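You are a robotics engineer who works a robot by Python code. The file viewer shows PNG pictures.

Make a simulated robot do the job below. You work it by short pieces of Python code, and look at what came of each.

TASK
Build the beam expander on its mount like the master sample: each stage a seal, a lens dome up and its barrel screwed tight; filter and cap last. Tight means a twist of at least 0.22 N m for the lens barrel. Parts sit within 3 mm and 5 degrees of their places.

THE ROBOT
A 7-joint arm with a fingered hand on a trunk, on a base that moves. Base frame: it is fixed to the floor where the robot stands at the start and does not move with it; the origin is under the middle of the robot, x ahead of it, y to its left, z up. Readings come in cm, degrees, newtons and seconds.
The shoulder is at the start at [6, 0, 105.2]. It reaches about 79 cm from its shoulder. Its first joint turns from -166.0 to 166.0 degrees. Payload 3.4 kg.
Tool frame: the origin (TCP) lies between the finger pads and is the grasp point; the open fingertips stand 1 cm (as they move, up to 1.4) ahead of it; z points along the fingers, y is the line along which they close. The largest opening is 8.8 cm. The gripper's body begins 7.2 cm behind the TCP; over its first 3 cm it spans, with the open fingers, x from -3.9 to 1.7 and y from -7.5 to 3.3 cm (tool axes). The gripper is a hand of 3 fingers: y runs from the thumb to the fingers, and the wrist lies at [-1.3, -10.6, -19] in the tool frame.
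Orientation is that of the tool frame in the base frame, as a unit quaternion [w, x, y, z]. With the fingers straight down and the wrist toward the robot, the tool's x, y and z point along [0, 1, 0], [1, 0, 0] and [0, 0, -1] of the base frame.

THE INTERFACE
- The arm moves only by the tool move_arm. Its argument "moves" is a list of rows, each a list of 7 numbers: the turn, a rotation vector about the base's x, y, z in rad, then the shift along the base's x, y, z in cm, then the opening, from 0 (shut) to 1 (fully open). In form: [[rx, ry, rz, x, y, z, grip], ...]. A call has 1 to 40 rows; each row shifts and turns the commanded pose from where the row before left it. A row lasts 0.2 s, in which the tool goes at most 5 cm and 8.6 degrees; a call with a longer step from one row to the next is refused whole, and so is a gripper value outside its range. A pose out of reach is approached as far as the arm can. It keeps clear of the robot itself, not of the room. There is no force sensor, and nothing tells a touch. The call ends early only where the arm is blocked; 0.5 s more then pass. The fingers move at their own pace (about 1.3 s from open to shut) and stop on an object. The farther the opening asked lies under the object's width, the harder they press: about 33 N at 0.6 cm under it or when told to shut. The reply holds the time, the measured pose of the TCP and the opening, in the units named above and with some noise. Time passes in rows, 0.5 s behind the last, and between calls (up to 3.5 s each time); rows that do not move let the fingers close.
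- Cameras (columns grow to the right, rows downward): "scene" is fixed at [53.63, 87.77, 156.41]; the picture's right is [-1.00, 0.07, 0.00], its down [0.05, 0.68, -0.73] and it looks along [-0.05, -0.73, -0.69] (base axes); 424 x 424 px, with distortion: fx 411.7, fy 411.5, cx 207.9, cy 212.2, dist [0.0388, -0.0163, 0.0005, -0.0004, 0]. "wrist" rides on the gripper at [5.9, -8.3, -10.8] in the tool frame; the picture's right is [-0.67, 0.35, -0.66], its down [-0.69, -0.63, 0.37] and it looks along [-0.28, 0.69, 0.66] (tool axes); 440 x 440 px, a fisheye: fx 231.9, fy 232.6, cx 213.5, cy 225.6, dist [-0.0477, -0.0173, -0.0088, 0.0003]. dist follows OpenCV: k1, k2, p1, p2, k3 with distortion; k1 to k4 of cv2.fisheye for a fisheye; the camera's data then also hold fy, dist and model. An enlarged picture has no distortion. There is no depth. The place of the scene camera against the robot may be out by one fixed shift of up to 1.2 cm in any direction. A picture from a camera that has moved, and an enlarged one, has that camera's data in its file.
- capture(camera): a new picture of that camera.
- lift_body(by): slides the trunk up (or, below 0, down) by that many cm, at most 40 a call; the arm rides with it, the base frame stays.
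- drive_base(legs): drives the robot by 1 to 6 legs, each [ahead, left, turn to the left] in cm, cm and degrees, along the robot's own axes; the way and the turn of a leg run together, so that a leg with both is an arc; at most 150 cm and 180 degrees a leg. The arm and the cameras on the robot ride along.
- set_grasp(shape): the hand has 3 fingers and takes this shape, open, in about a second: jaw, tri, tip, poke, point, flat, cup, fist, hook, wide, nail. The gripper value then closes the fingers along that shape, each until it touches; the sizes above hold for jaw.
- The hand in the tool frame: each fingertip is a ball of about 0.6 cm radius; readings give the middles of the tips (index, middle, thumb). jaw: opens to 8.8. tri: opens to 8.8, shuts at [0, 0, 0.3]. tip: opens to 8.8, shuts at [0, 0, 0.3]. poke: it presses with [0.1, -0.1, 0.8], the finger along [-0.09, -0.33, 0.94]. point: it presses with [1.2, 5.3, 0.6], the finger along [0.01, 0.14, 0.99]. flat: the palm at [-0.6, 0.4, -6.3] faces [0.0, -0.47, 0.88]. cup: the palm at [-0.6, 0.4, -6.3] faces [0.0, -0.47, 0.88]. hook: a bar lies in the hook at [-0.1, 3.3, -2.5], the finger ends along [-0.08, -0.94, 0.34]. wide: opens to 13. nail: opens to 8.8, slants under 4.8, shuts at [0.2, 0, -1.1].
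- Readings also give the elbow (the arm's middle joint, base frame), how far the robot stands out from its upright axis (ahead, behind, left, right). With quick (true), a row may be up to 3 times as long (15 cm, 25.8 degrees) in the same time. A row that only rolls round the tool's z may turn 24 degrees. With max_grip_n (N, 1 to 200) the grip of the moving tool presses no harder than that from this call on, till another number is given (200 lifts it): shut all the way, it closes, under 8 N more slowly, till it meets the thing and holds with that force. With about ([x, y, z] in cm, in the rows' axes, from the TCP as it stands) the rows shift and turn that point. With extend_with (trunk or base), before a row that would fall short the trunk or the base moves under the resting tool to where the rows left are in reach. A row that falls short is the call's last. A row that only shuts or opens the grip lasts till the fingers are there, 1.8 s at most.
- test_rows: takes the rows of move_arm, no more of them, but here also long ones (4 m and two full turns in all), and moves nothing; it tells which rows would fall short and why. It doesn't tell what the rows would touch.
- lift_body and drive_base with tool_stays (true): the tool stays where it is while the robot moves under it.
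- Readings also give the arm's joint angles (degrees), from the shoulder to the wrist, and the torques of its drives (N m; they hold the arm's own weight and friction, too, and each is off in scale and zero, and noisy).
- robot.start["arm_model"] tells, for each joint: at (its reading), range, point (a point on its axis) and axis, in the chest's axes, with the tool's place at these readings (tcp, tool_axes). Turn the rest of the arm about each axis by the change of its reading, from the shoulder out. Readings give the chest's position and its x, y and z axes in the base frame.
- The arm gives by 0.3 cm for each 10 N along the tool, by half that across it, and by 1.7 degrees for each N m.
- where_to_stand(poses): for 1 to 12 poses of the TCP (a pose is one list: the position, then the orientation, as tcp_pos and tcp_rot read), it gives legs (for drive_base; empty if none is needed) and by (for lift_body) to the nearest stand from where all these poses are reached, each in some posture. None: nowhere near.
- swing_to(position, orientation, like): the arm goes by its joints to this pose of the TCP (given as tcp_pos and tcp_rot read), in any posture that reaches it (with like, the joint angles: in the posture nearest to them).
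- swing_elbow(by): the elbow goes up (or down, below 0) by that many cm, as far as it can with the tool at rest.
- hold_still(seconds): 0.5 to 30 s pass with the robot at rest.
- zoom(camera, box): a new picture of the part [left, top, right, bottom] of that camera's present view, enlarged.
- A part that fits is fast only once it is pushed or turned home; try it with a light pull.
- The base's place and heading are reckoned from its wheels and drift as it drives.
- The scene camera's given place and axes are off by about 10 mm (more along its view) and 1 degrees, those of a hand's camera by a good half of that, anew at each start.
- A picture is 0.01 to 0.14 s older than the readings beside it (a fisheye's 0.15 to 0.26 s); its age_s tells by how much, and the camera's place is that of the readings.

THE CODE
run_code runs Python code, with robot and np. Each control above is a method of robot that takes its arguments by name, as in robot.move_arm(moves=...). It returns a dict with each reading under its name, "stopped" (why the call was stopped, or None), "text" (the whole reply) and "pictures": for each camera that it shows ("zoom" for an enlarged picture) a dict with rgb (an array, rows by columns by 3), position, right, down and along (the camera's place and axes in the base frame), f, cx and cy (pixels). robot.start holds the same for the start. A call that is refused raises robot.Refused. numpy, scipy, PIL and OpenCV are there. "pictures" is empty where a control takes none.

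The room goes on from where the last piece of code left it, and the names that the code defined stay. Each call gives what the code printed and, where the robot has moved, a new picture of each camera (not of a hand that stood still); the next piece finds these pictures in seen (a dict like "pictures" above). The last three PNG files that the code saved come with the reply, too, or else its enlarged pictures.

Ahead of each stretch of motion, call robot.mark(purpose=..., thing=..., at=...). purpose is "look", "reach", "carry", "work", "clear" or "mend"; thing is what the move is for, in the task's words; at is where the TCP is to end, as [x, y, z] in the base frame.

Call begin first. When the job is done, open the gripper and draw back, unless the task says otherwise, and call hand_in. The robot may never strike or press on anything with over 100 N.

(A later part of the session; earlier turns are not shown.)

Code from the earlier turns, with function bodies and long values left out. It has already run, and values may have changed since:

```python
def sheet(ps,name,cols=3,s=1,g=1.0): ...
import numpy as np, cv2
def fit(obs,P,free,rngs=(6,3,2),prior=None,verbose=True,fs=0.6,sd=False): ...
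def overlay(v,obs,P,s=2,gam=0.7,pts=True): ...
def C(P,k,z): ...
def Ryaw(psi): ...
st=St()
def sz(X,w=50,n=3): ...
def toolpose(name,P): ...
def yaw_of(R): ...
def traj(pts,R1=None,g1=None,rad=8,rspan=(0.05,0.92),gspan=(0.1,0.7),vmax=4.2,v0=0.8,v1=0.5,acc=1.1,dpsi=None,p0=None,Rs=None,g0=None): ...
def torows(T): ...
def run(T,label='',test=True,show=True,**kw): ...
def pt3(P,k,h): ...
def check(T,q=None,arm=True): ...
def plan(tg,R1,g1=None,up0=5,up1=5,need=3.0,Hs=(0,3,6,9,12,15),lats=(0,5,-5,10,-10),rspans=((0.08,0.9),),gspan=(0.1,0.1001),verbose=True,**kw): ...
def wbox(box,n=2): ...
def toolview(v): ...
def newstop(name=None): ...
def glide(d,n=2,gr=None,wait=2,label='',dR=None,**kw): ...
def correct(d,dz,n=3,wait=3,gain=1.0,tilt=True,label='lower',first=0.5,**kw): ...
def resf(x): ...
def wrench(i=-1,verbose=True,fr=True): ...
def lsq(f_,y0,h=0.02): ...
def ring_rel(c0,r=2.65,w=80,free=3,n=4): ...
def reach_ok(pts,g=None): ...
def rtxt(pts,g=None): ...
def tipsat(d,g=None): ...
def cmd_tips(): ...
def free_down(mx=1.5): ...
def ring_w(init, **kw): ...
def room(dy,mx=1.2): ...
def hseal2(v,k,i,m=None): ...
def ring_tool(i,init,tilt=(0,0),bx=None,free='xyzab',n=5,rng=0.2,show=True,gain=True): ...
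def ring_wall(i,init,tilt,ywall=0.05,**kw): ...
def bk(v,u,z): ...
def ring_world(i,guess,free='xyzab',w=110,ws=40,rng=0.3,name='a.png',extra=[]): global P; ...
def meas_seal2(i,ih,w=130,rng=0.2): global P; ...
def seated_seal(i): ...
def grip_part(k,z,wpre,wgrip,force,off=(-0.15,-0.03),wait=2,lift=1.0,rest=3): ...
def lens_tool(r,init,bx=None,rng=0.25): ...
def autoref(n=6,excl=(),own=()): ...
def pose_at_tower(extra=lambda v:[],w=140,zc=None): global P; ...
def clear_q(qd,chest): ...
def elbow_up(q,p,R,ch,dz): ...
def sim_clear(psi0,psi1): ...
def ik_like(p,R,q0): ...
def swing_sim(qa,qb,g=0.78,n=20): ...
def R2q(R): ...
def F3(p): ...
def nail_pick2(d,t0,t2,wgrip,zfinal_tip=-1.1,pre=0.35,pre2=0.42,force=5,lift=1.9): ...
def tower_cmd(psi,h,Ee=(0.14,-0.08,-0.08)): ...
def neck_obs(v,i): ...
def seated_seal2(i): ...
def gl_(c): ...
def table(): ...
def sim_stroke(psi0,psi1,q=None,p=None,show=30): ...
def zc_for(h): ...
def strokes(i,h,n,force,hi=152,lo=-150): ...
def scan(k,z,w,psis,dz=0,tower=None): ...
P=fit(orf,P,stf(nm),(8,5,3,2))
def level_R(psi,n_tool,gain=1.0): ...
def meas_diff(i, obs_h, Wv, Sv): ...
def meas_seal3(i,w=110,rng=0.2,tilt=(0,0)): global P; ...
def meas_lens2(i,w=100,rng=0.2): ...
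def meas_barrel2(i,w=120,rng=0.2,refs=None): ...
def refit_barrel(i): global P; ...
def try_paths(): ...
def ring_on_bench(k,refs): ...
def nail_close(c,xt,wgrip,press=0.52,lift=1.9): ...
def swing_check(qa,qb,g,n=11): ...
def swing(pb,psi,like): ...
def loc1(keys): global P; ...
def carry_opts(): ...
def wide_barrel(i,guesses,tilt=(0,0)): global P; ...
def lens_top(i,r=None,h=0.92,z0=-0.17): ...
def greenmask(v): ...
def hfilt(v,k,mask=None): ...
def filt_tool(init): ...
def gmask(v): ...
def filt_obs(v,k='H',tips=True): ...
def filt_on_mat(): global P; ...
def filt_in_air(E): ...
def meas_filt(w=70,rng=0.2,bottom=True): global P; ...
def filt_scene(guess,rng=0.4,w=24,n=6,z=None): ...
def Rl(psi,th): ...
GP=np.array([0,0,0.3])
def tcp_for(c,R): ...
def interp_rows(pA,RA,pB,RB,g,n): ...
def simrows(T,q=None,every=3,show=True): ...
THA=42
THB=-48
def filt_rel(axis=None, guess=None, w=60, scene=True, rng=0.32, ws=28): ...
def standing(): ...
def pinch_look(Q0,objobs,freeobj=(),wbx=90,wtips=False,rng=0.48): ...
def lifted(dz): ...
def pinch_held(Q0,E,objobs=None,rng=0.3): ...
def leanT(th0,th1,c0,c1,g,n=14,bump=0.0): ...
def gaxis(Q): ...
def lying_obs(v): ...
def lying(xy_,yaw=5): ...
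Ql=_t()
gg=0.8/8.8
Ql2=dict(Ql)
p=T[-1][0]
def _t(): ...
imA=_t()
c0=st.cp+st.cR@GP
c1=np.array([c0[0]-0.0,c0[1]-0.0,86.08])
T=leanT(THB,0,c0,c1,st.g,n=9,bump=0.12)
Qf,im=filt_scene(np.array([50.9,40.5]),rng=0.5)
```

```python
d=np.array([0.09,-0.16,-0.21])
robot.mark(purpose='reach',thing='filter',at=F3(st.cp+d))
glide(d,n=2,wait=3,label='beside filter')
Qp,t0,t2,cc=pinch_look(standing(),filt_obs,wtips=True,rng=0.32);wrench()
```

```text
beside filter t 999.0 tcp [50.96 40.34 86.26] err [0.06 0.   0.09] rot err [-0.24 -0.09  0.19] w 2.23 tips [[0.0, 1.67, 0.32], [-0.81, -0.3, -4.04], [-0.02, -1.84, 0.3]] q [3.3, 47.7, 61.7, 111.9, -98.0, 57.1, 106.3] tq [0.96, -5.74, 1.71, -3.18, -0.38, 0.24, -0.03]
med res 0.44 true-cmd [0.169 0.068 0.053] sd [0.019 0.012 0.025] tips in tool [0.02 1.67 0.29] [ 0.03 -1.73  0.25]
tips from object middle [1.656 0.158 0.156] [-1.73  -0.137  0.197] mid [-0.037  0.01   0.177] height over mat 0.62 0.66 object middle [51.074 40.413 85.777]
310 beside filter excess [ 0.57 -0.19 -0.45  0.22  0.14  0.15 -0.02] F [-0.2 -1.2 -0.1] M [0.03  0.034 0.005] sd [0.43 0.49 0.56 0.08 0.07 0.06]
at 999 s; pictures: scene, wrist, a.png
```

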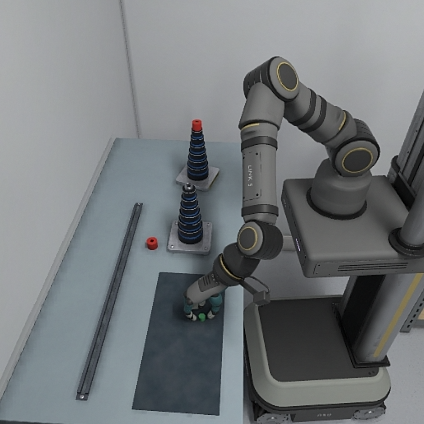

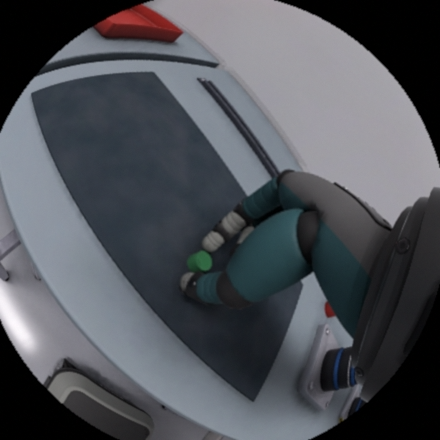

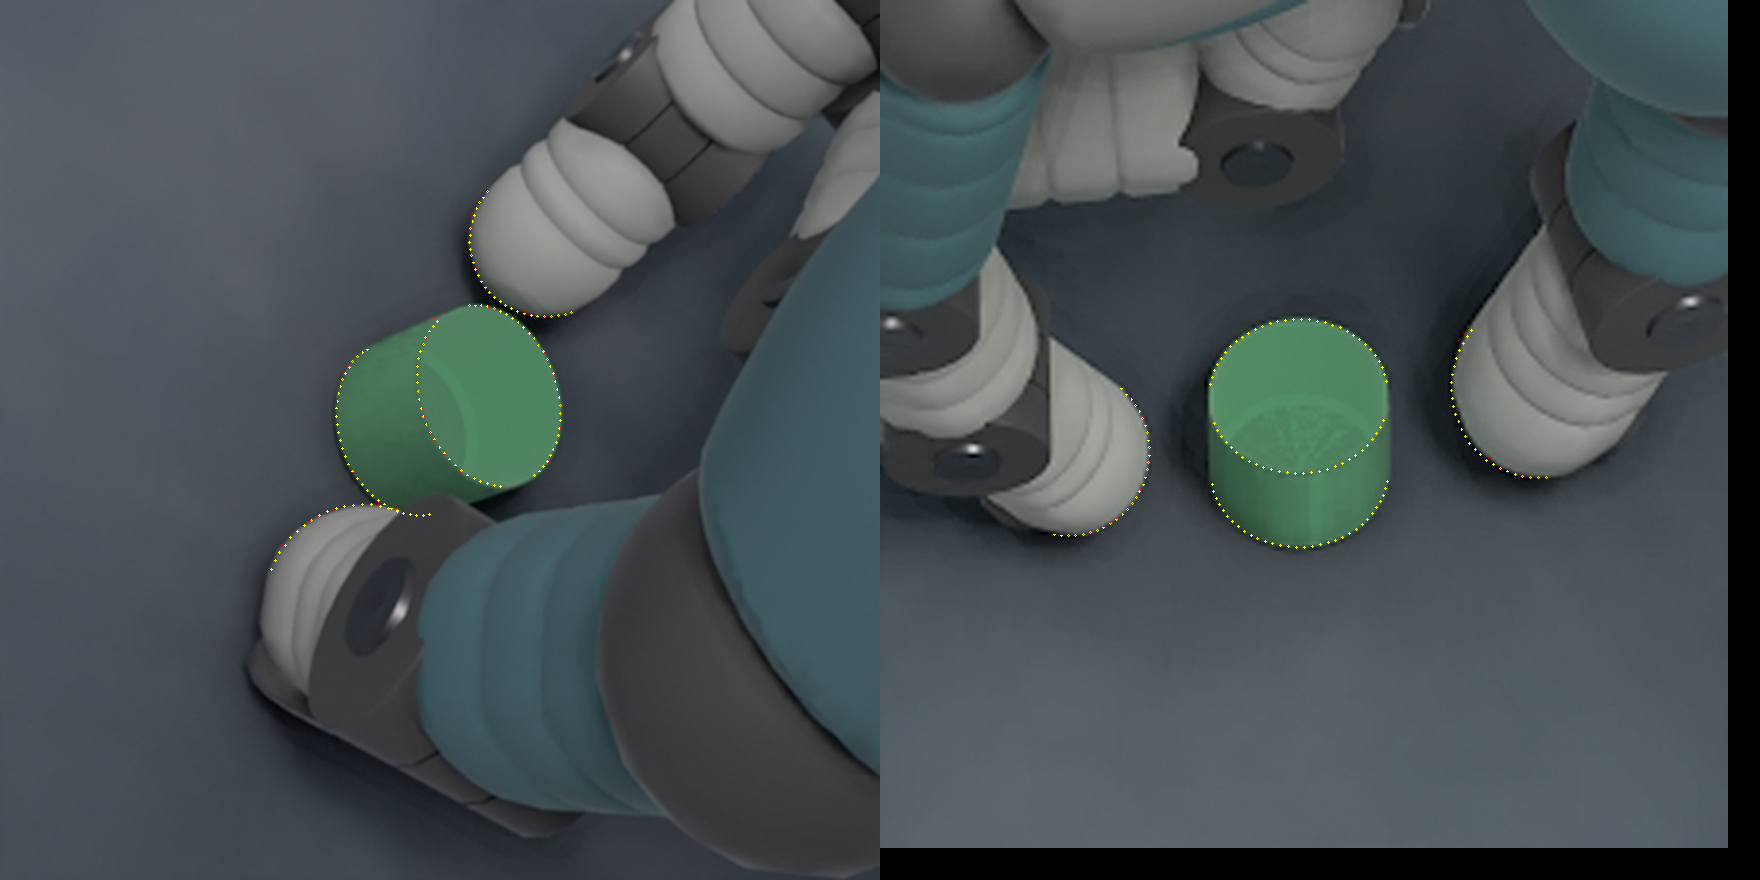

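```python
p=st.cp.copy();gg=0.8/8.8
robot.mark(purpose='reach',thing='filter',at=F3(p+[0,0,1.0]))
T=[(p,st.cR,gg)]*3+[(p+[0,0,k],st.cR,gg) for k in (0.15,0.5,0.85,1,1,1,1)]
run(T,'pinch F',test=False,max_grip_n=3.5);st.held=0.65
Qp,t0,t2,cc=pinch_look(lifted(0.95),filt_obs,freeobj=('Hx','Hy','Hz','Ha','Hb'),wtips=True,rng=0.32)
pT,RT=toolpose(st.stop,Qp);print('in tool',RT.T@(pt3(Qp,'H',0)-pT),Qp['Ha'],Qp['Hb'])
```

```text
pinch F t 1001.2 tcp [50.92 40.28 87.07] err [ 0.02 -0.06 -0.1 ] rot err [-0.24 -0.09  0.19] w 1.16 tips [[0.0, 1.04, 0.29], [-0.66, -0.27, -4.5], [0.04, -1.11, 0.22]] q [4.1, 46.4, 62.8, 111.9, -96.2, 57.2, 104.9] tq [-0.08, -5.49, 1.95, -3.74, -0.53, 0.15, 0.06]
med res 0.47 true-cmd [0.129 0.24  0.28 ] sd [0.024 0.239 0.36 ] tips in tool [0.08 1.12 0.25] [ 0.06 -1.07  0.22]
tips from object middle [1.072 0.151 0.237] [-1.113 -0.072  0.258] mid [-0.02   0.039  0.248] height over mat 1.89 1.91 object middle [51.065 40.608 86.966]
in tool [0.032 0.032 0.949] 0.7627459807032106 0.24433359896995202
at 1001 s; pictures: scene, wrist, a.png
```

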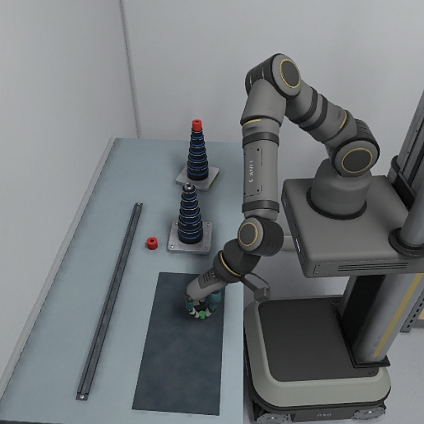

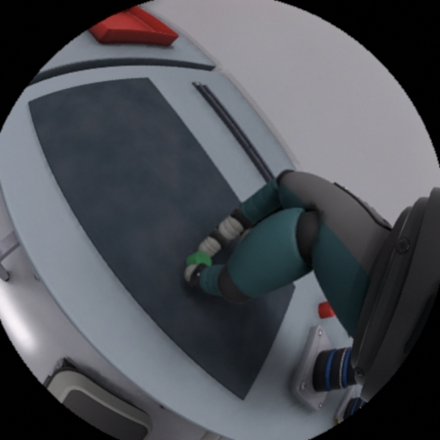

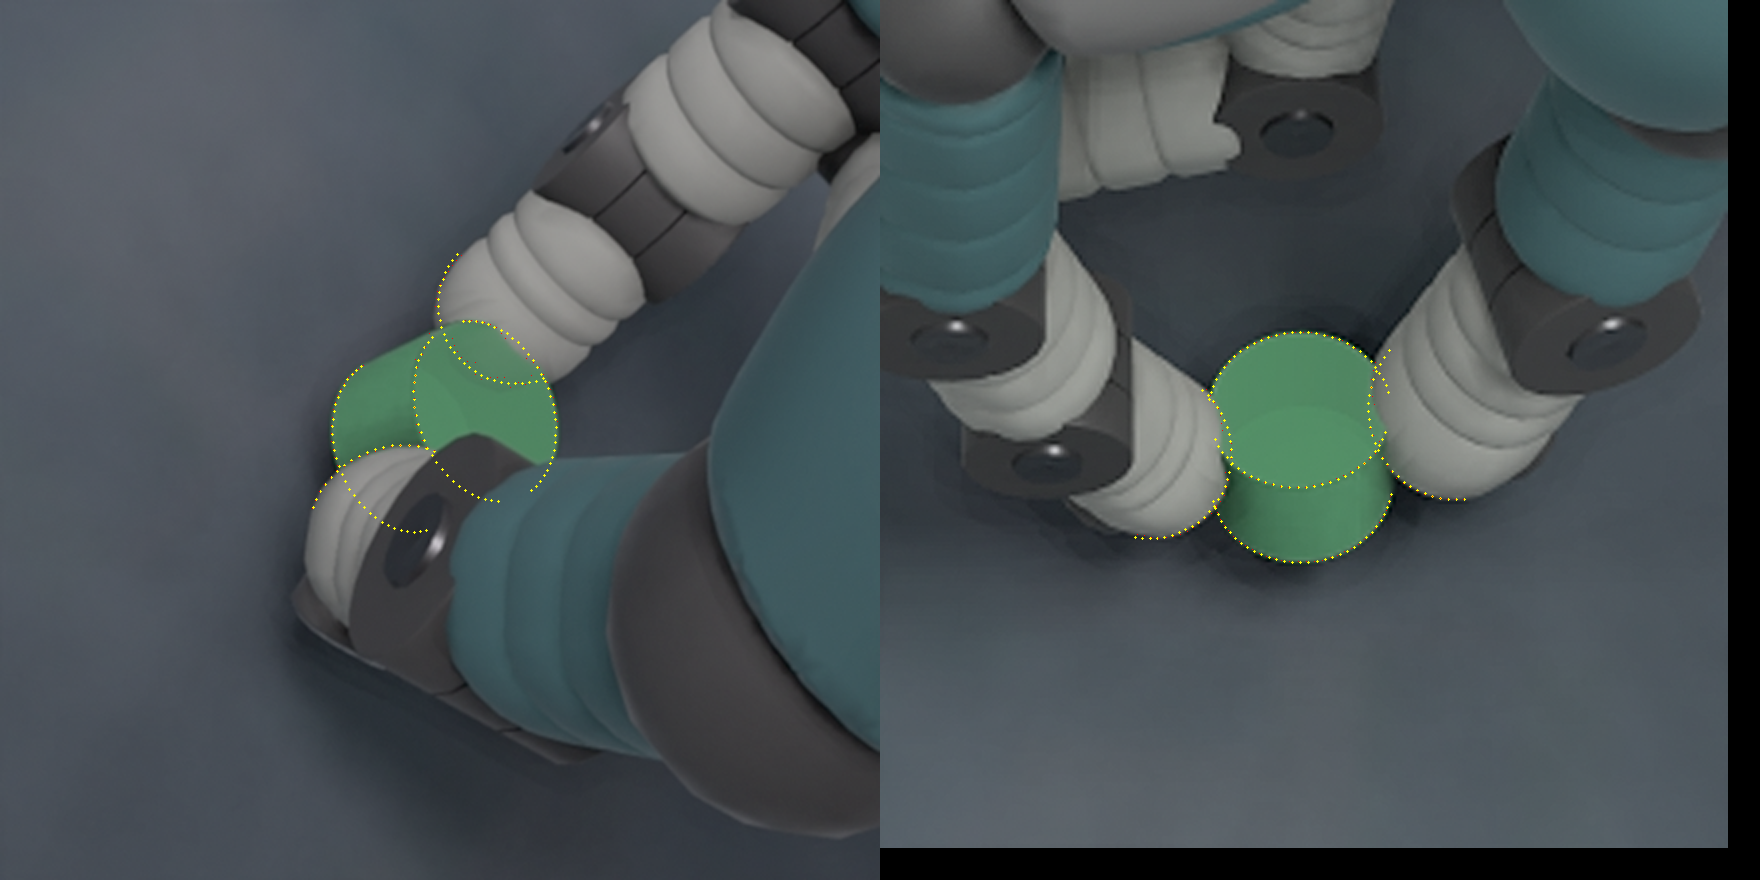

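```python
st.inhand=np.array([0.03,0.02,0.94])
tg=tower_cmd(10,0.42,(0.10,0.0,-0.08));print(tg)
T=traj([np.array([51.2,38.5,88.6]),np.array([52.0,27.0,95.0]),np.array([52.4,20.5,105.6]),tg+[0,0,2.2],tg],Ryaw(10),rad=[3,10,5,2],vmax=3.2,acc=0.6,v0=0.4,v1=0.3)
for p,R,g1_ in T: print(p.round(1),round(yaw_of(R)),round(g1_*8.8,3))
cl=check(T);print(cl)
```

```text
[ 52.455  17.404 103.315]
[51.  39.8 87.6] 5 0.8
[51.1 38.9 88.2] 5 0.8
[51.3 37.4 89.2] 5 0.8
[51.4 35.5 90.3] 6 0.8
[51.6 33.  91.7] 6 0.8
[51.8 30.4 93.2] 7 0.8
[51.9 28.1 95.1] 7 0.8
[52.1 25.9 97.3] 8 0.8
[52.2 24.1 99.7] 9 0.8
[ 52.3  22.5 102.3] 9 0.8
[ 52.4  20.9 104.4] 10 0.8
[ 52.4  19.1 105.5] 10 0.8
[ 52.5  17.7 104.9] 10 0.8
[ 52.5  17.4 103.9] 10 0.8
[ 52.5  17.4 103.3] 10 0.8
({'master': 20.6, 'tower': 2.0, 'wall': 24.2, 'reach': 37.5, 'j6': 42.4, 'elz': 122.2}, {'master': (14, 11), 'wall': (14, 6), 'tower': (10, 1)}, array([ 84.,  47., 117., 126., -69.,  55.,  49.]))
at 1001 s; pictures: none, as the robot has not moved
```

```python
T=traj([np.array([51.2,38.5,88.6]),np.array([52.0,28.0,94.5]),np.array([52.4,21.6,106.3]),tg+[0,0,2.4],tg],Ryaw(10),rad=[3,10,5,2],vmax=3.2,acc=0.6,v0=0.4,v1=0.3)
cl=check(T);print(len(T),cl);assert cl[0]['tower']>2.4
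robot.mark(purpose='carry',thing='filter',at=F3(tg))
r=run(T+[T[-1]]*3,'over tower');st.psi=10
d,d2=meas_filt()
```

```text
15 ({'master': 20.6, 'tower': 3.1, 'wall': 24.2, 'reach': 37.5, 'j6': 43.0, 'elz': 122.2}, {'master': (14, 11), 'wall': (14, 6), 'tower': (9, 1)}, array([ 84.,  47., 117., 126., -69.,  55.,  49.]))
over tower t 1005.1 tcp [ 52.5   17.35 103.49] err [ 0.04 -0.05  0.18] rot err [-0.32 -0.03  0.14] w 1.16 tips [[0.0, 1.04, 0.29], [-0.66, -0.27, -4.5], [0.04, -1.11, 0.22]] q [81.7, 49.9, 116.0, 125.2, -71.3, 58.0, 49.8] tq [0.4, -3.09, 2.28, -4.41, -0.34, -0.32, -0.01]
n 114 med|r| 0.12 out 1%
tool [ 52.713  17.372 103.355] true-cmd [ 0.258 -0.032  0.04 ] tilt [-0.152  0.134  0.06 ]
n 111 med|r| 0.29 out 2%
filter bottom from neck top [0.085 0.014 0.644] tilt 0.94 1.32 in tool [ 0.09  -0.042  0.836] sd [0.007, 0.005, 0.006, 0.477, 0.323]
top barrel as seen here [ 0.015 -0.006 -0.026]
differential [0.069 0.021 0.67 ]
at 1005 s; pictures: scene, wrist, a.png
```

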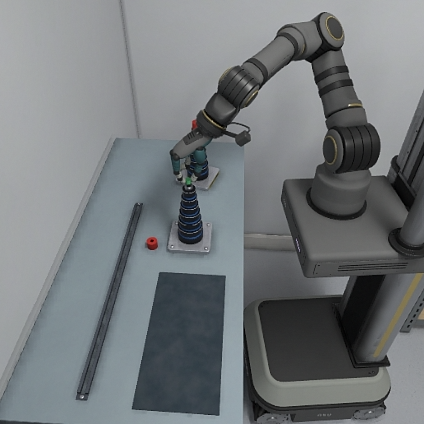

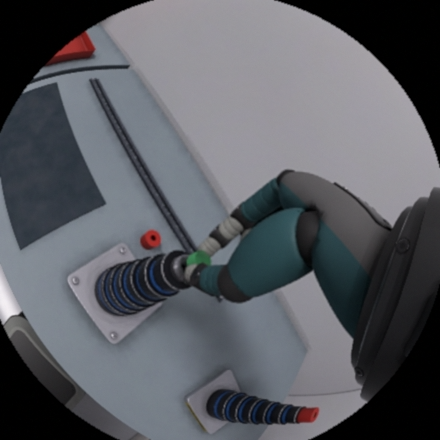

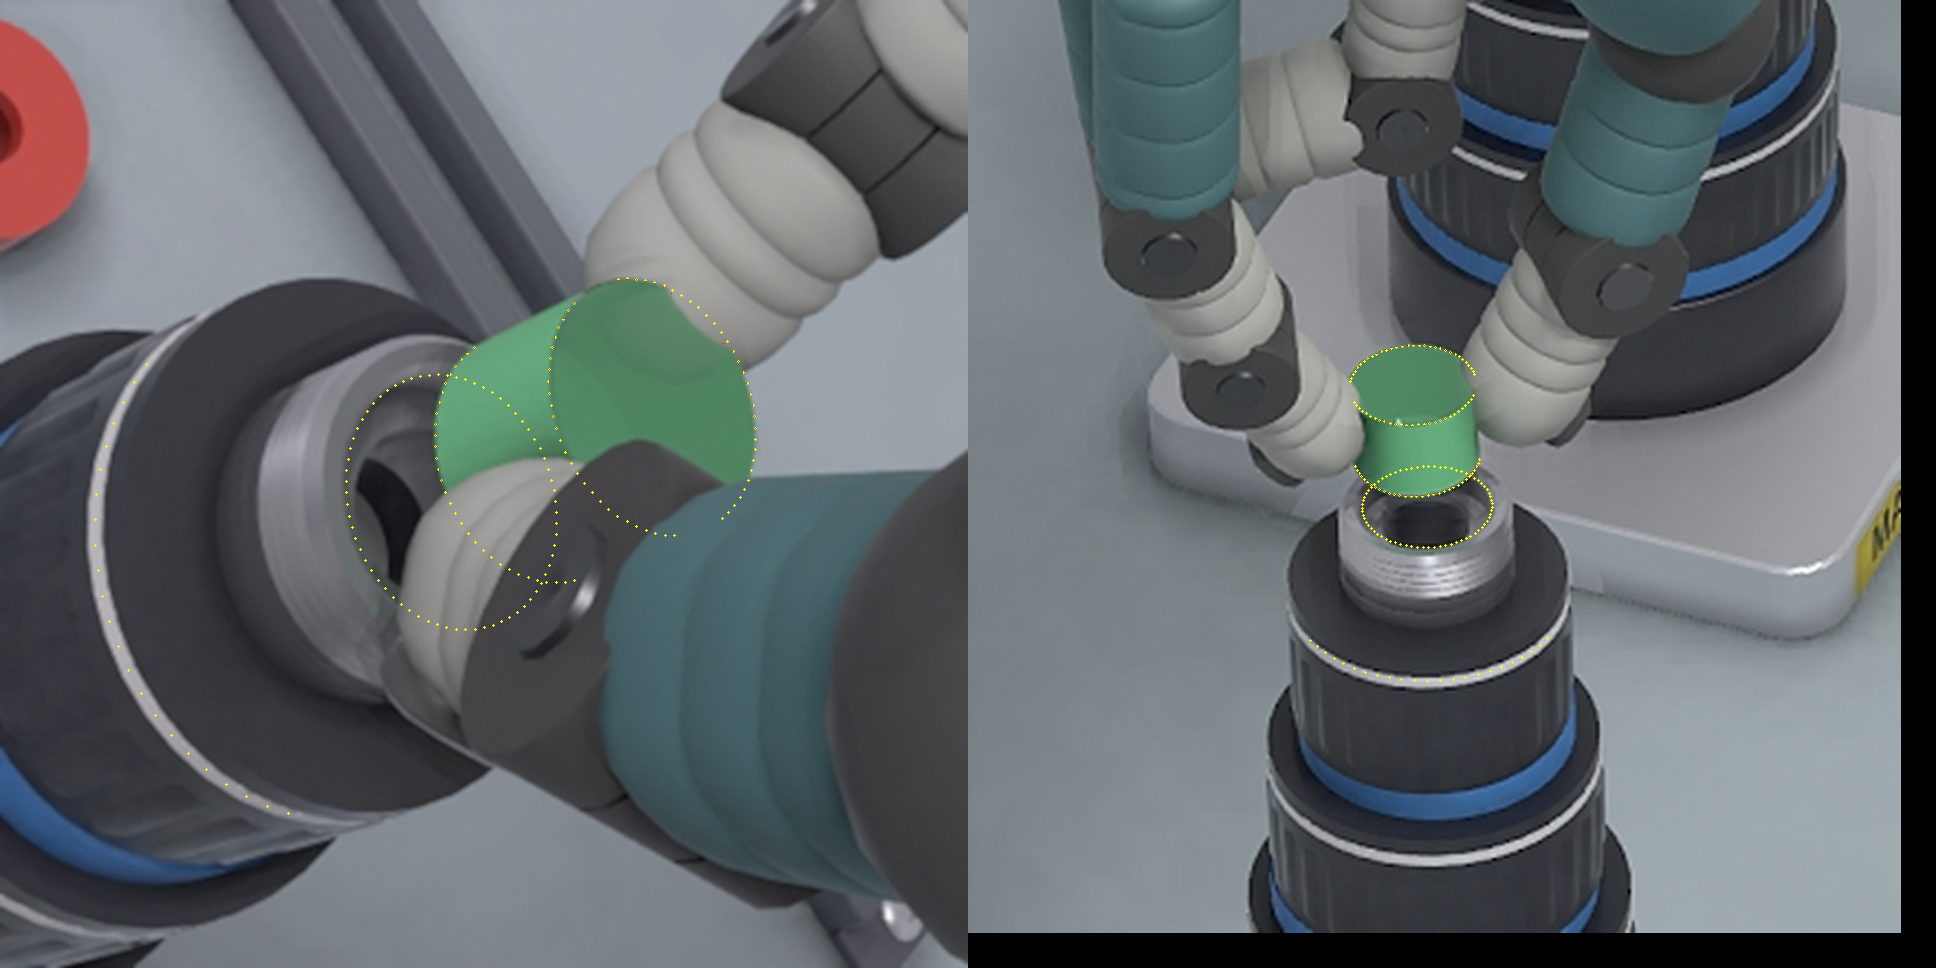

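```python
robot.mark(purpose='carry',thing='filter',at=F3(st.cp+[-0.07,-0.02,-0.55]))
correct(np.array([0.065,0.02,0]),0.11-0.66,gain=0.6)
d,d2=meas_filt(rng=0.12)
```

```text
lower t 1006.3 tcp [ 52.48  17.33 102.77] err [ 0.1  -0.04  0.01] rot err [-0.09 -0.03  0.07] w 1.16 tips [[0.0, 1.04, 0.29], [-0.66, -0.27, -4.5], [0.04, -1.11, 0.22]] q [82.8, 50.5, 115.7, 127.0, -72.6, 56.2, 51.0] tq [0.33, -2.77, 2.35, -4.22, -0.36, -0.32, -0.01]
n 114 med|r| 0.12 out 1%
tool [ 52.598  17.378 102.732] true-cmd [ 0.216  0.006 -0.032] tilt [-0.058  0.066  0.071]
n 110 med|r| 0.20 out 2%
filter bottom from neck top [-0.015  0.03   0.006] tilt 0.55 0.45 in tool [ 0.086 -0.036  0.852] sd [0.007, 0.005, 0.005, 0.479, 0.331]
top barrel as seen here [ 0.015 -0.007 -0.026]
differential [-0.03   0.037  0.032]
at 1006 s; pictures: scene, wrist, a.png
```

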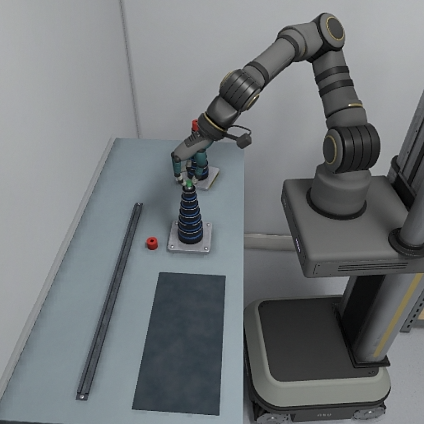

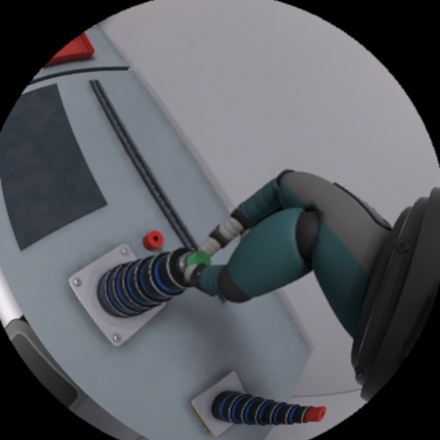

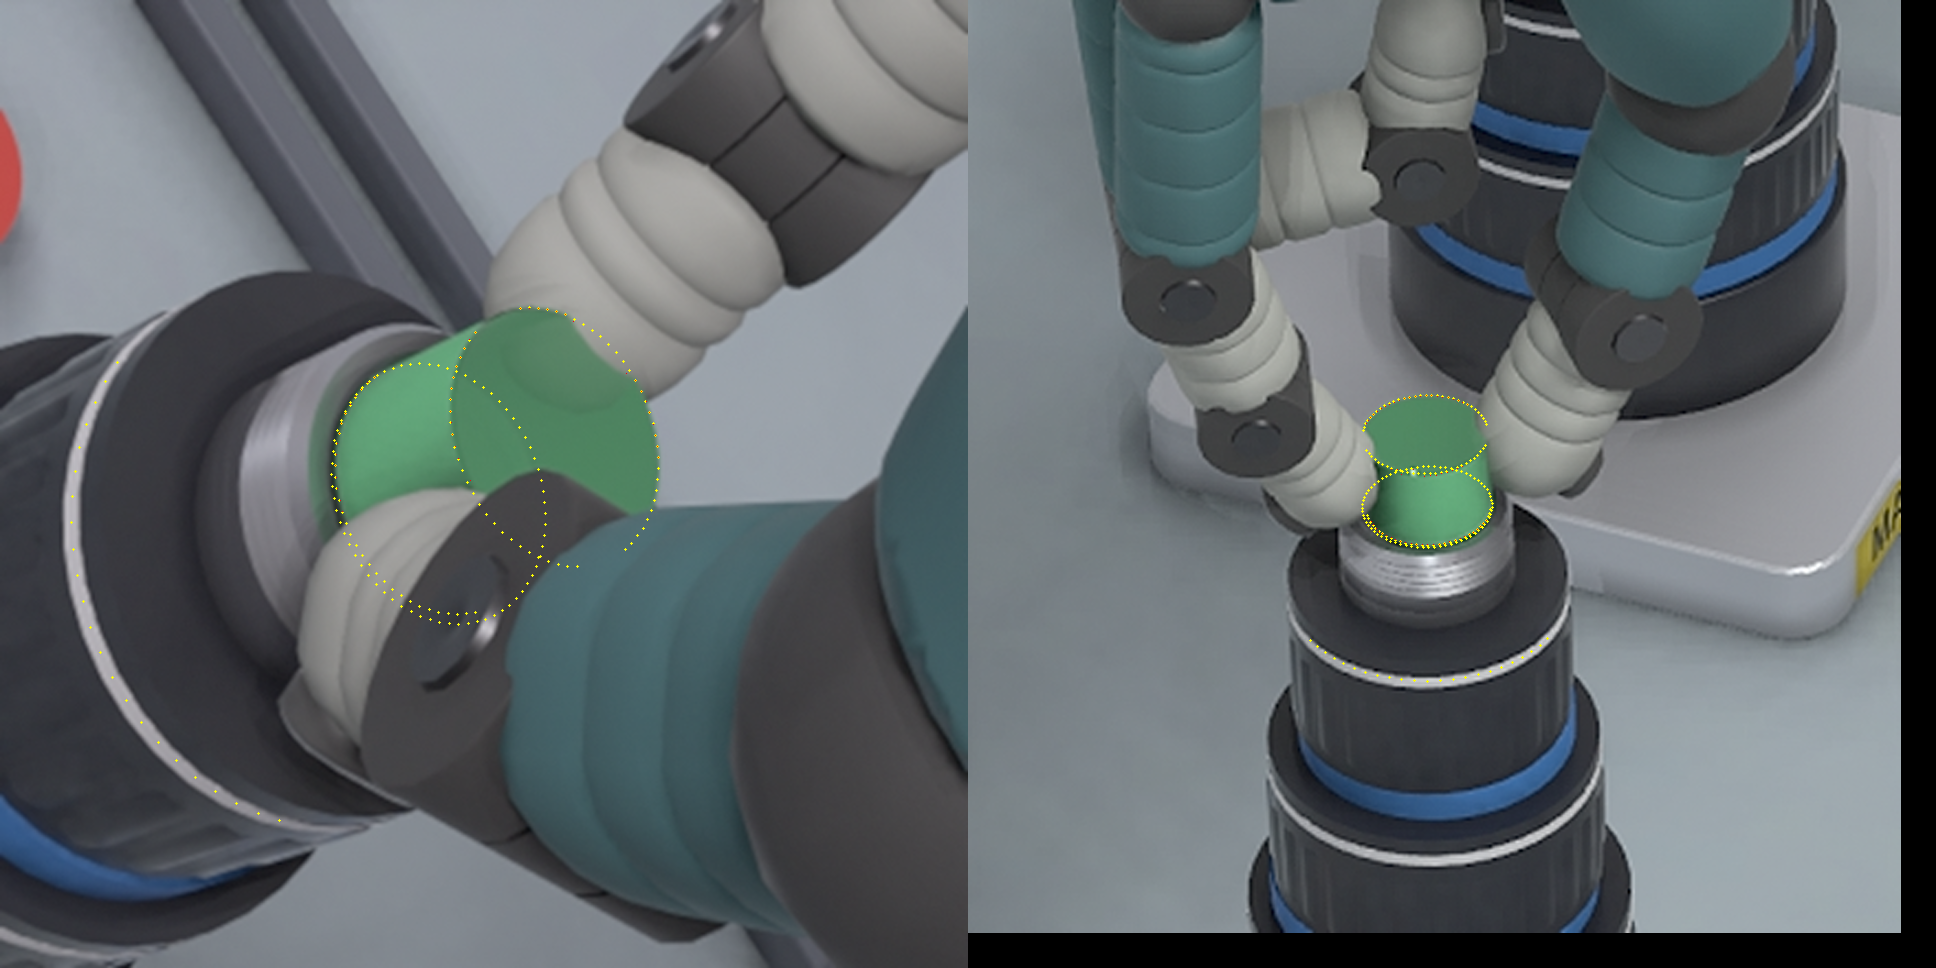

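```python
robot.mark(purpose='carry',thing='filter',at=F3(st.cp+[0.025,-0.033,-0.26]))
correct(np.array([-0.025,0.033,0]),-0.26,tilt=False,first=0.34)
d,d2=meas_filt(rng=0.12,bottom=False);wrench()
```

```text
lower t 1007.6 tcp [ 52.43  17.24 102.53] err [ 0.02 -0.1   0.03] rot err [-0.09 -0.03  0.07] w 1.16 tips [[0.0, 1.04, 0.29], [-0.66, -0.27, -4.5], [0.04, -1.11, 0.22]] q [83.0, 50.6, 115.5, 127.4, -73.0, 55.8, 51.2] tq [0.59, -2.52, 1.89, -3.62, -0.18, 0.02, -0.04]
n 114 med|r| 0.12 out 1%
tool [ 52.58   17.304 102.488] true-cmd [ 0.173 -0.035 -0.016] tilt [-0.087  0.042  0.048]
n 70 med|r| 0.10 out 6%
filter bottom from neck top [-0.017 -0.027 -0.219] tilt 0.28 0.12 in tool [ 0.1   -0.017  0.833] sd [0.009, 0.009, 0.008, 0.548, 0.466]
top barrel as seen here [ 0.008 -0.003 -0.011]
differential [-0.025 -0.024 -0.208]
314 lower excess [ 0.19 -0.65 -0.49  0.48  0.2   0.4  -0.03] F [-1.6 -0.8 -0.9] M [-0.035  0.019 -0.04 ] sd [0.54 0.44 0.55 0.07 0.07 0.06]
at 1008 s; pictures: scene, wrist, a.png
```

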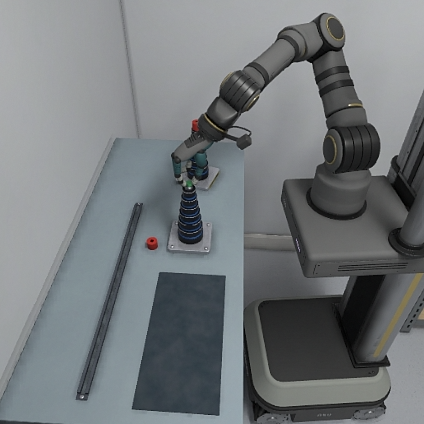

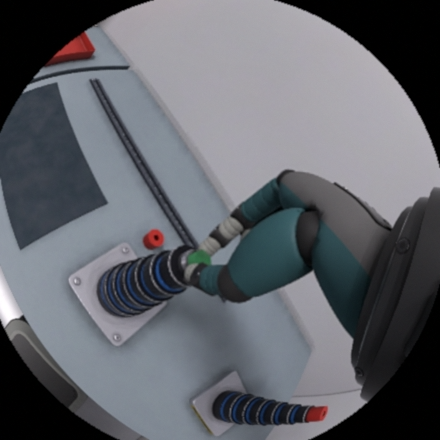

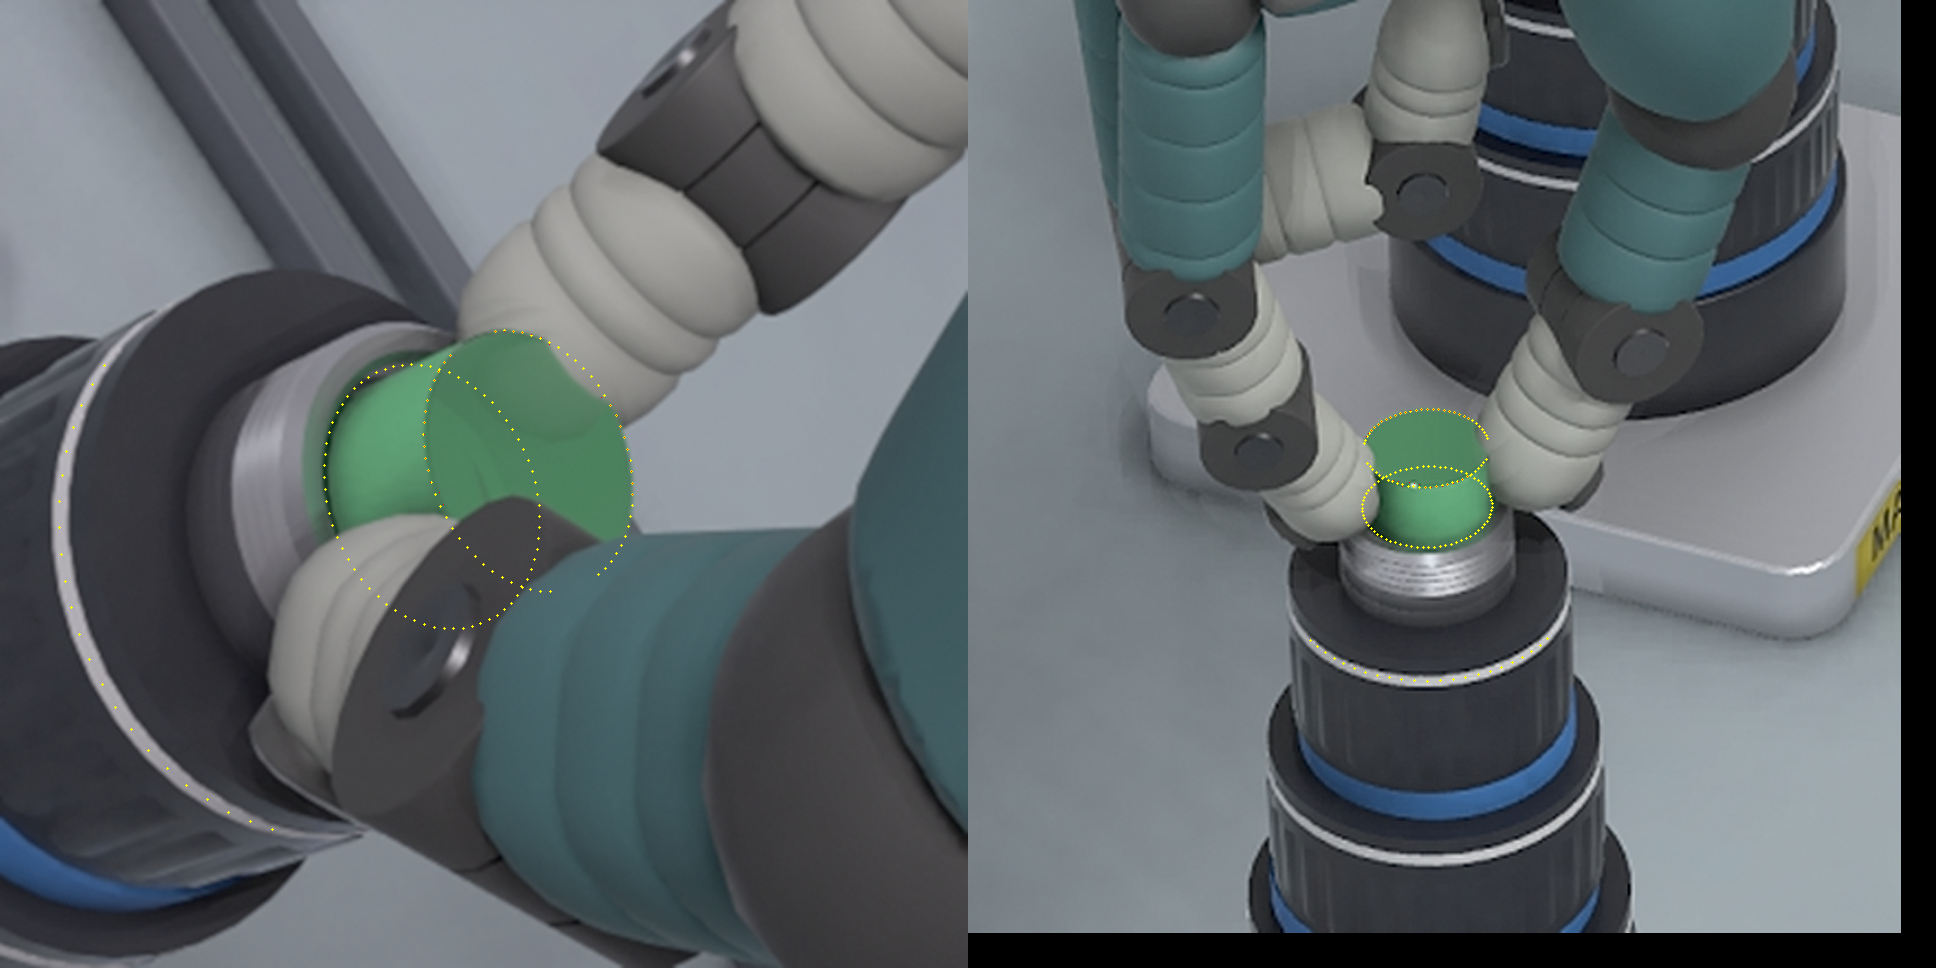

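```python
robot.mark(purpose='clear',thing='filter',at=F3(st.cp))
run([(st.cp,st.cR,2.8/8.8)]*2,'open',test=False,max_grip_n=20);st.held=0;st.tower=P['Tz']+0.85+0.75
def seated_filt():
    newstop();v=sz(pt3(P,'T',1.0),36,6);Q=dict(P);Q.update(Hx=P['Tx'],Hy=P['Ty'],Hz=P['Tz']+0.85-0.22,Ha=0,Hb=0)
    o=hfilt(v,'H',mask=greenmask(v))[1:];Q=fit(o,Q,['Hx','Hz','Ha','Hb'],(4,3,2))
    print('seated filter',pt3(Q,'H',0)-pt3(Q,'T',0.85),'tilt',round(Q['Ha'],2),round(Q['Hb'],2));return overlay(v,o,Q,2)
def _t():
    return overlay(sz(C(P,'Q',101.5),24,8),[],P,2)
sheet([seated_filt(),_t()],'a.png',2)
scan('cap',86.3,3.9,[-100,-80,-60,60,80,100,115,130])
```

```text
open t 1009.1 tcp [ 52.4   17.22 102.49] err [-0.01 -0.12 -0.01] rot err [-0.09 -0.03  0.07] w 2.77 tips [[0.0, 1.99, 0.33], [-0.72, -0.33, -4.03], [-0.02, -1.95, 0.23]] q [83.0, 50.6, 115.4, 127.5, -73.0, 55.8, 51.2] tq [0.38, -2.73, 2.26, -4.21, -0.38, -0.32, 0.01]
n 59 med|r| 0.11 out 0%
seated filter [-0.014  0.    -0.234] tilt -0.97 0.99
cap -100 0.0 [-31.  54. -14.  67. -20.  81. 128.] {'master': 20.9, 'tower': 3.4, 'wall': 11.1, 'reach': 51.5, 'j6': 81.0, 'elz': 117.6}
cap -80 0.0 [-34.  46. -14.  81. -29.  66. 118.] {'master': 21.1, 'tower': 3.8, 'wall': 14.5, 'reach': 48.0, 'j6': 66.1, 'elz': 120.7}
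cap -60 0.0 [-36.  39. -16.  93. -36.  50. 108.] {'master': 21.8, 'tower': 2.3, 'wall': 15.9, 'reach': 44.3, 'j6': 50.4, 'elz': 123.1}
cap 60 0.0 [ 14.  36.  16.  99.  42.  35. -94.] {'master': 12.1, 'tower': -1.5, 'wall': 16.4, 'reach': 42.6, 'j6': 34.8, 'elz': 124.0}
cap 80 0.0 [  11.   42.   13.   87.   37.   51. -105.] {'master': 12.1, 'tower': 1.7, 'wall': 14.8, 'reach': 46.3, 'j6': 51.4, 'elz': 121.9}
cap 100 0.0 [   8.   50.   11.   74.   30.   67. -115.] {'master': 12.9, 'tower': 5.0, 'wall': 11.4, 'reach': 49.9, 'j6': 67.3, 'elz': 119.2}
cap 115 0.0 [   6.   56.   11.   63.   25.   79. -122.] {'master': 13.3, 'tower': 4.4, 'wall': 9.0, 'reach': 52.5, 'j6': 78.8, 'elz': 116.7}
cap 130 0.0 [   3.   63.   12.   50.   19.   90. -129.] {'master': 13.5, 'tower': 3.3, 'wall': 7.1, 'reach': 54.7, 'j6': 90.1, 'elz': 113.9}
at 1009 s; pictures: scene, wrist, a.png
```

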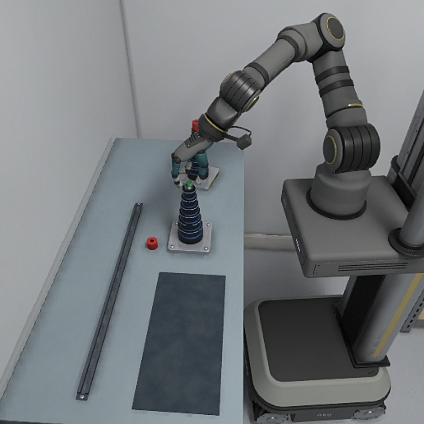

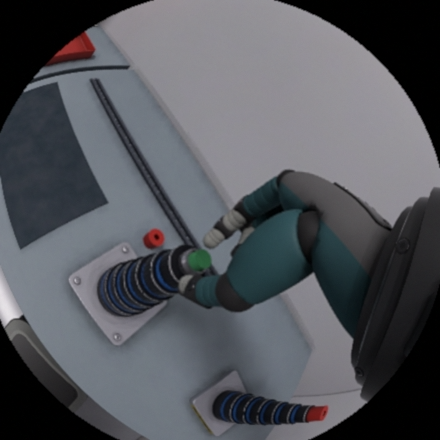

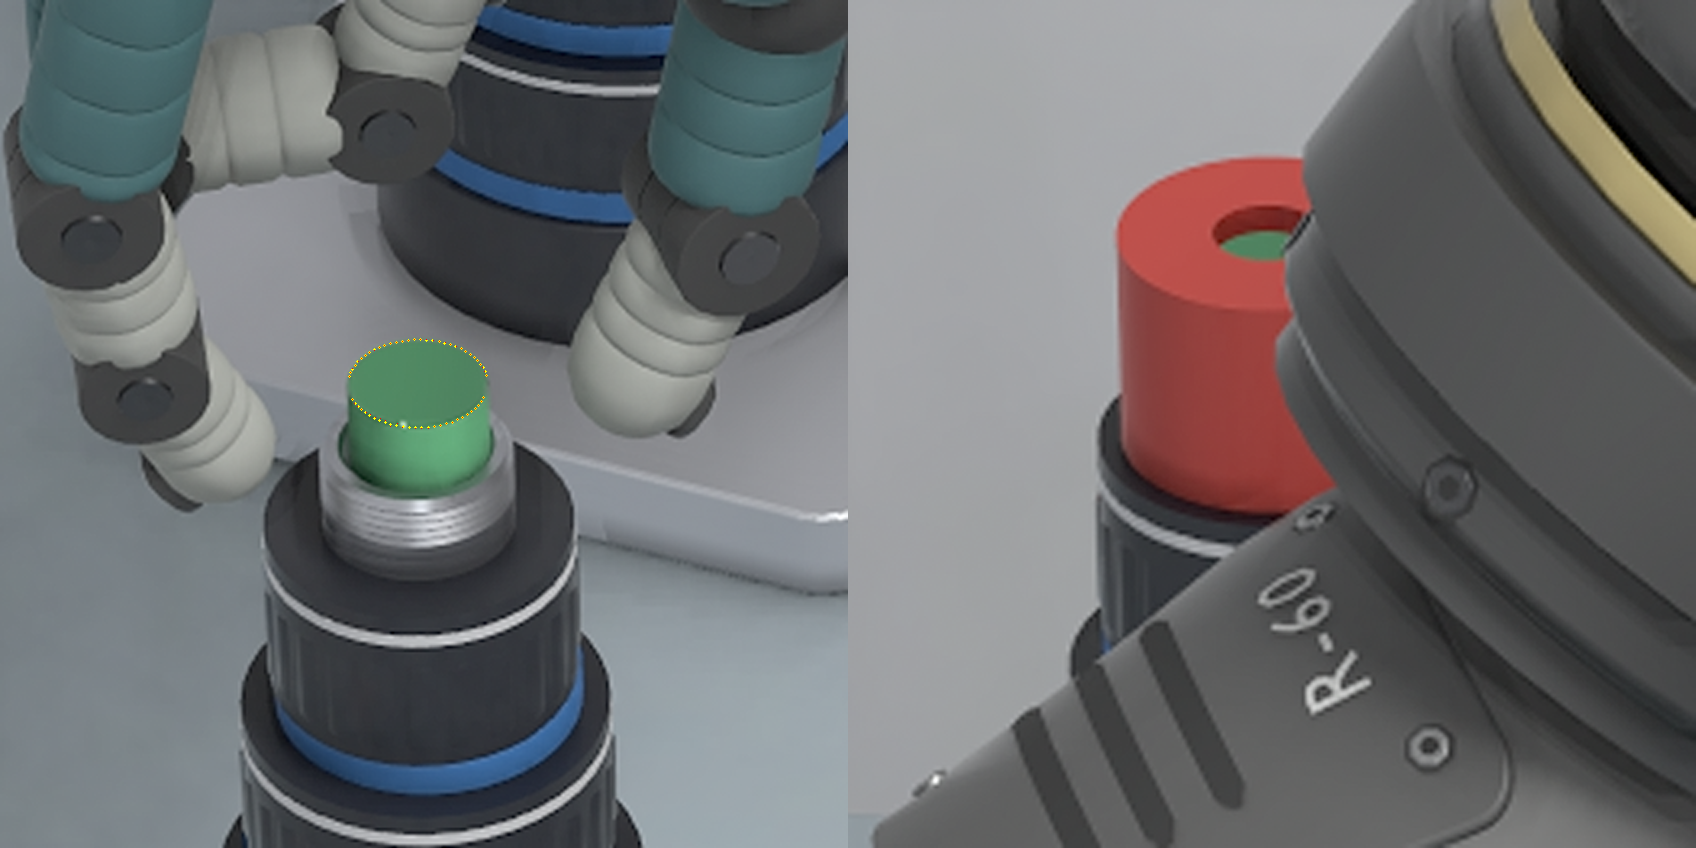

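```python
def _t():
    for psi in (100,-80):
        tg=C(P,'cap',90.0)
        T=plan(tg,Ryaw(psi),g1=4.0/8.8,up0=3.5,up1=8,Hs=(0,1.5,3),lats=(0,),need=3.5,rspans=((0.05,0.6),(0.08,0.75)),gspan=(0.2,0.2001))
        simrows(T,every=3)
        print(robot.test_rows(moves=torows(T))['text'][:100])
    qb,e,el=ik_like(C(P,'cap',106),Ryaw(100),[10,20,10,85,25,85,-110]);print(np.degrees(qb).round(0),el)
_t()
```

```text
plan rows 17 H,lat,rs (1.5, 0, (0.05, 0.6)) {'master': 0.0, 'tower': 3.8, 'wall': 11.4, 'reach': 51.6, 'j6': 57.8, 'elz': 104.8} {'master': (16, 18), 'wall': (14, 12), 'tower': (4, 2)} [ 40.  92.  99.  73. -60.  83. -67.]
0 [ 52.4  17.3 103.8] [ 82.  50. 117. 125. -71.  58.  50.] 0.0 el [ 21.  -9. 123.] hand over mat 19.6
3 [ 54.1  17.7 107.1] [ 75.  59. 116. 114. -64.  63.  23.] 0.0 el [ 24. -10. 120.] hand over mat 22.9
6 [ 57.3  18.4 107.1] [ 62.  68. 112.  99. -59.  70.  -8.] 0.0 el [ 29. -10. 116.] hand over mat 22.8
9 [ 59.8  19.  105.1] [ 49.  76. 109.  82. -55.  81. -37.] 0.0 el [ 34.  -7. 112.] hand over mat 20.9
12 [ 61.3  19.3 100.5] [ 37.  82. 106.  67. -54.  92. -63.] 0.0 el [ 37.  -3. 110.] hand over mat 16.3
15 [61.8 19.4 91. ] [ 40.  91. 100.  73. -60.  84. -67.] 0.0 el [ 37.  -4. 105.] hand over mat 6.8
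16 [61.8 19.4 90. ] [ 40.  92.  99.  73. -60.  83. -67.] 0.0 el [ 37.  -4. 105.] hand over mat 5.8
every row is in reach
fingertips at the last pose, as now bent (base frame): [[61.5, 21.3, 89.6], [6
plan rows 17 H,lat,rs (1.5, 0, (0.05, 0.6)) {'master': 18.9, 'tower': 3.8, 'wall': 14.5, 'reach': 49.7, 'j6': 57.8, 'elz': 119.0} {'master': (16, 19), 'wall': (14, 13), 'tower': (4, 2)} [  8.  53.  50.  80. -70.  91. 134.]
0 [ 52.4  17.3 103.8] [ 82.  50. 117. 125. -71.  58.  50.] 0.0 el [ 21.  -9. 123.] hand over mat 19.6
3 [ 54.1  17.7 107.1] [ 78.  37. 116. 116. -67.  65.  67.] 0.0 el [ 21.  -4. 127.] hand over mat 22.9
6 [ 57.3  18.4 107.1] [ 56.  21.  91. 103. -59.  70.  84.] 0.0 el [ 23.   4. 129.] hand over mat 22.8
9 [ 59.8  19.  105.1] [ 24.  30.  66.  88. -64.  88. 105.] 0.0 el [ 29.   7. 127.] hand over mat 20.9
12 [ 61.3  19.3 100.5] [  9.  44.  55.  75. -66. 100. 124.] 0.0 el [ 35.   9. 123.] hand over mat 16.3
15 [61.8 19.4 91. ] [  8.  52.  51.  80. -70.  92. 133.] 0.0 el [ 37.   9. 119.] hand over mat 6.8
16 [61.8 19.4 90. ] [  8.  53.  50.  80. -70.  91. 134.] 0.0 el [ 37.   9. 119.] hand over mat 5.8
every row is in reach
fingertips at the last pose, as now bent (base frame): [[62.2, 17.4, 89.6], [6
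[  7.  38.  12.  56.  29.  92. -98.] [ 33.693   8.202 123.374]
at 1009 s; pictures: scene, wrist
```

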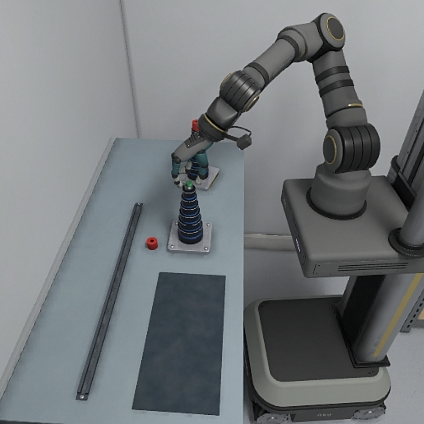

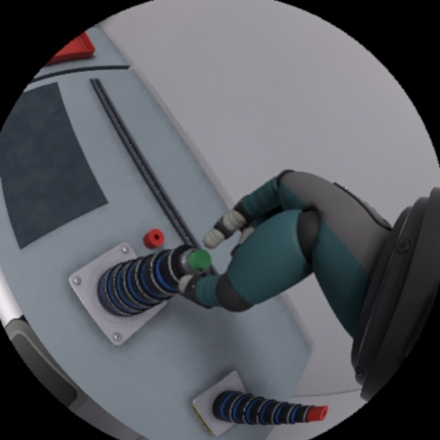

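```python
tg=C(P,'cap',89.8)
T=plan(tg,Ryaw(-85),g1=4.0/8.8,up0=3.5,up1=8,Hs=(1.5,3),lats=(0,),need=3.5,rspans=((0.05,0.6),),gspan=(0.2,0.2001))
cl=check(T+[(C(P,'cap',z),Ryaw(-85),4/8.8) for z in (88,86.3)]);print(cl);assert cl[0]['tower']>2.8
robot.mark(purpose='reach',thing='cap',at=F3(tg))
r=run(T+[T[-1]]*2,'hover cap');st.psi=-85
Vr,orf=loc1(['cap'])
sheet([overlay(Vr['cap'],orf,P,2)],'a.png',1)
```

```text
plan rows 18 H,lat,rs (1.5, 0, (0.05, 0.6)) {'master': 18.5, 'tower': 3.8, 'wall': 13.6, 'reach': 50.5, 'j6': 57.7, 'elz': 118.3} {'master': (17, 19), 'wall': (15, 13), 'tower': (5, 2)} [  7.  54.  50.  77. -69.  94. 136.]
({'master': 17.4, 'tower': 3.8, 'wall': 13.6, 'reach': 50.5, 'j6': 57.7, 'elz': 116.8}, {'master': (19, 19), 'wall': (15, 13), 'tower': (5, 2)}, array([  6.,  58.,  48.,  78., -71.,  91., 139.]))
hover cap t 1013.2 tcp [61.98 19.17 89.89] err [ 0.19 -0.22  0.09] rot err [-0.12  0.11  0.04] w 3.89 tips [[0.02, 2.61, 0.44], [-0.72, -0.33, -4.03], [0.0, -2.6, 0.21]] q [7.2, 54.4, 49.7, 77.4, -69.0, 93.6, 136.1] tq [0.99, -8.24, 1.66, -3.63, -0.44, 0.25, 0.05]
n 59 med|r| 0.09 out 0%
tool [61.944 19.302 89.929] true-cmd [ 0.157 -0.091  0.129] sd {'n210_t0': 0.0066517822370687485, 'n210_t1': 0.011027456196802093, 'n210_t2': 0.018459638182174977}
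at 1013 s; pictures: scene, wrist, a.png
```

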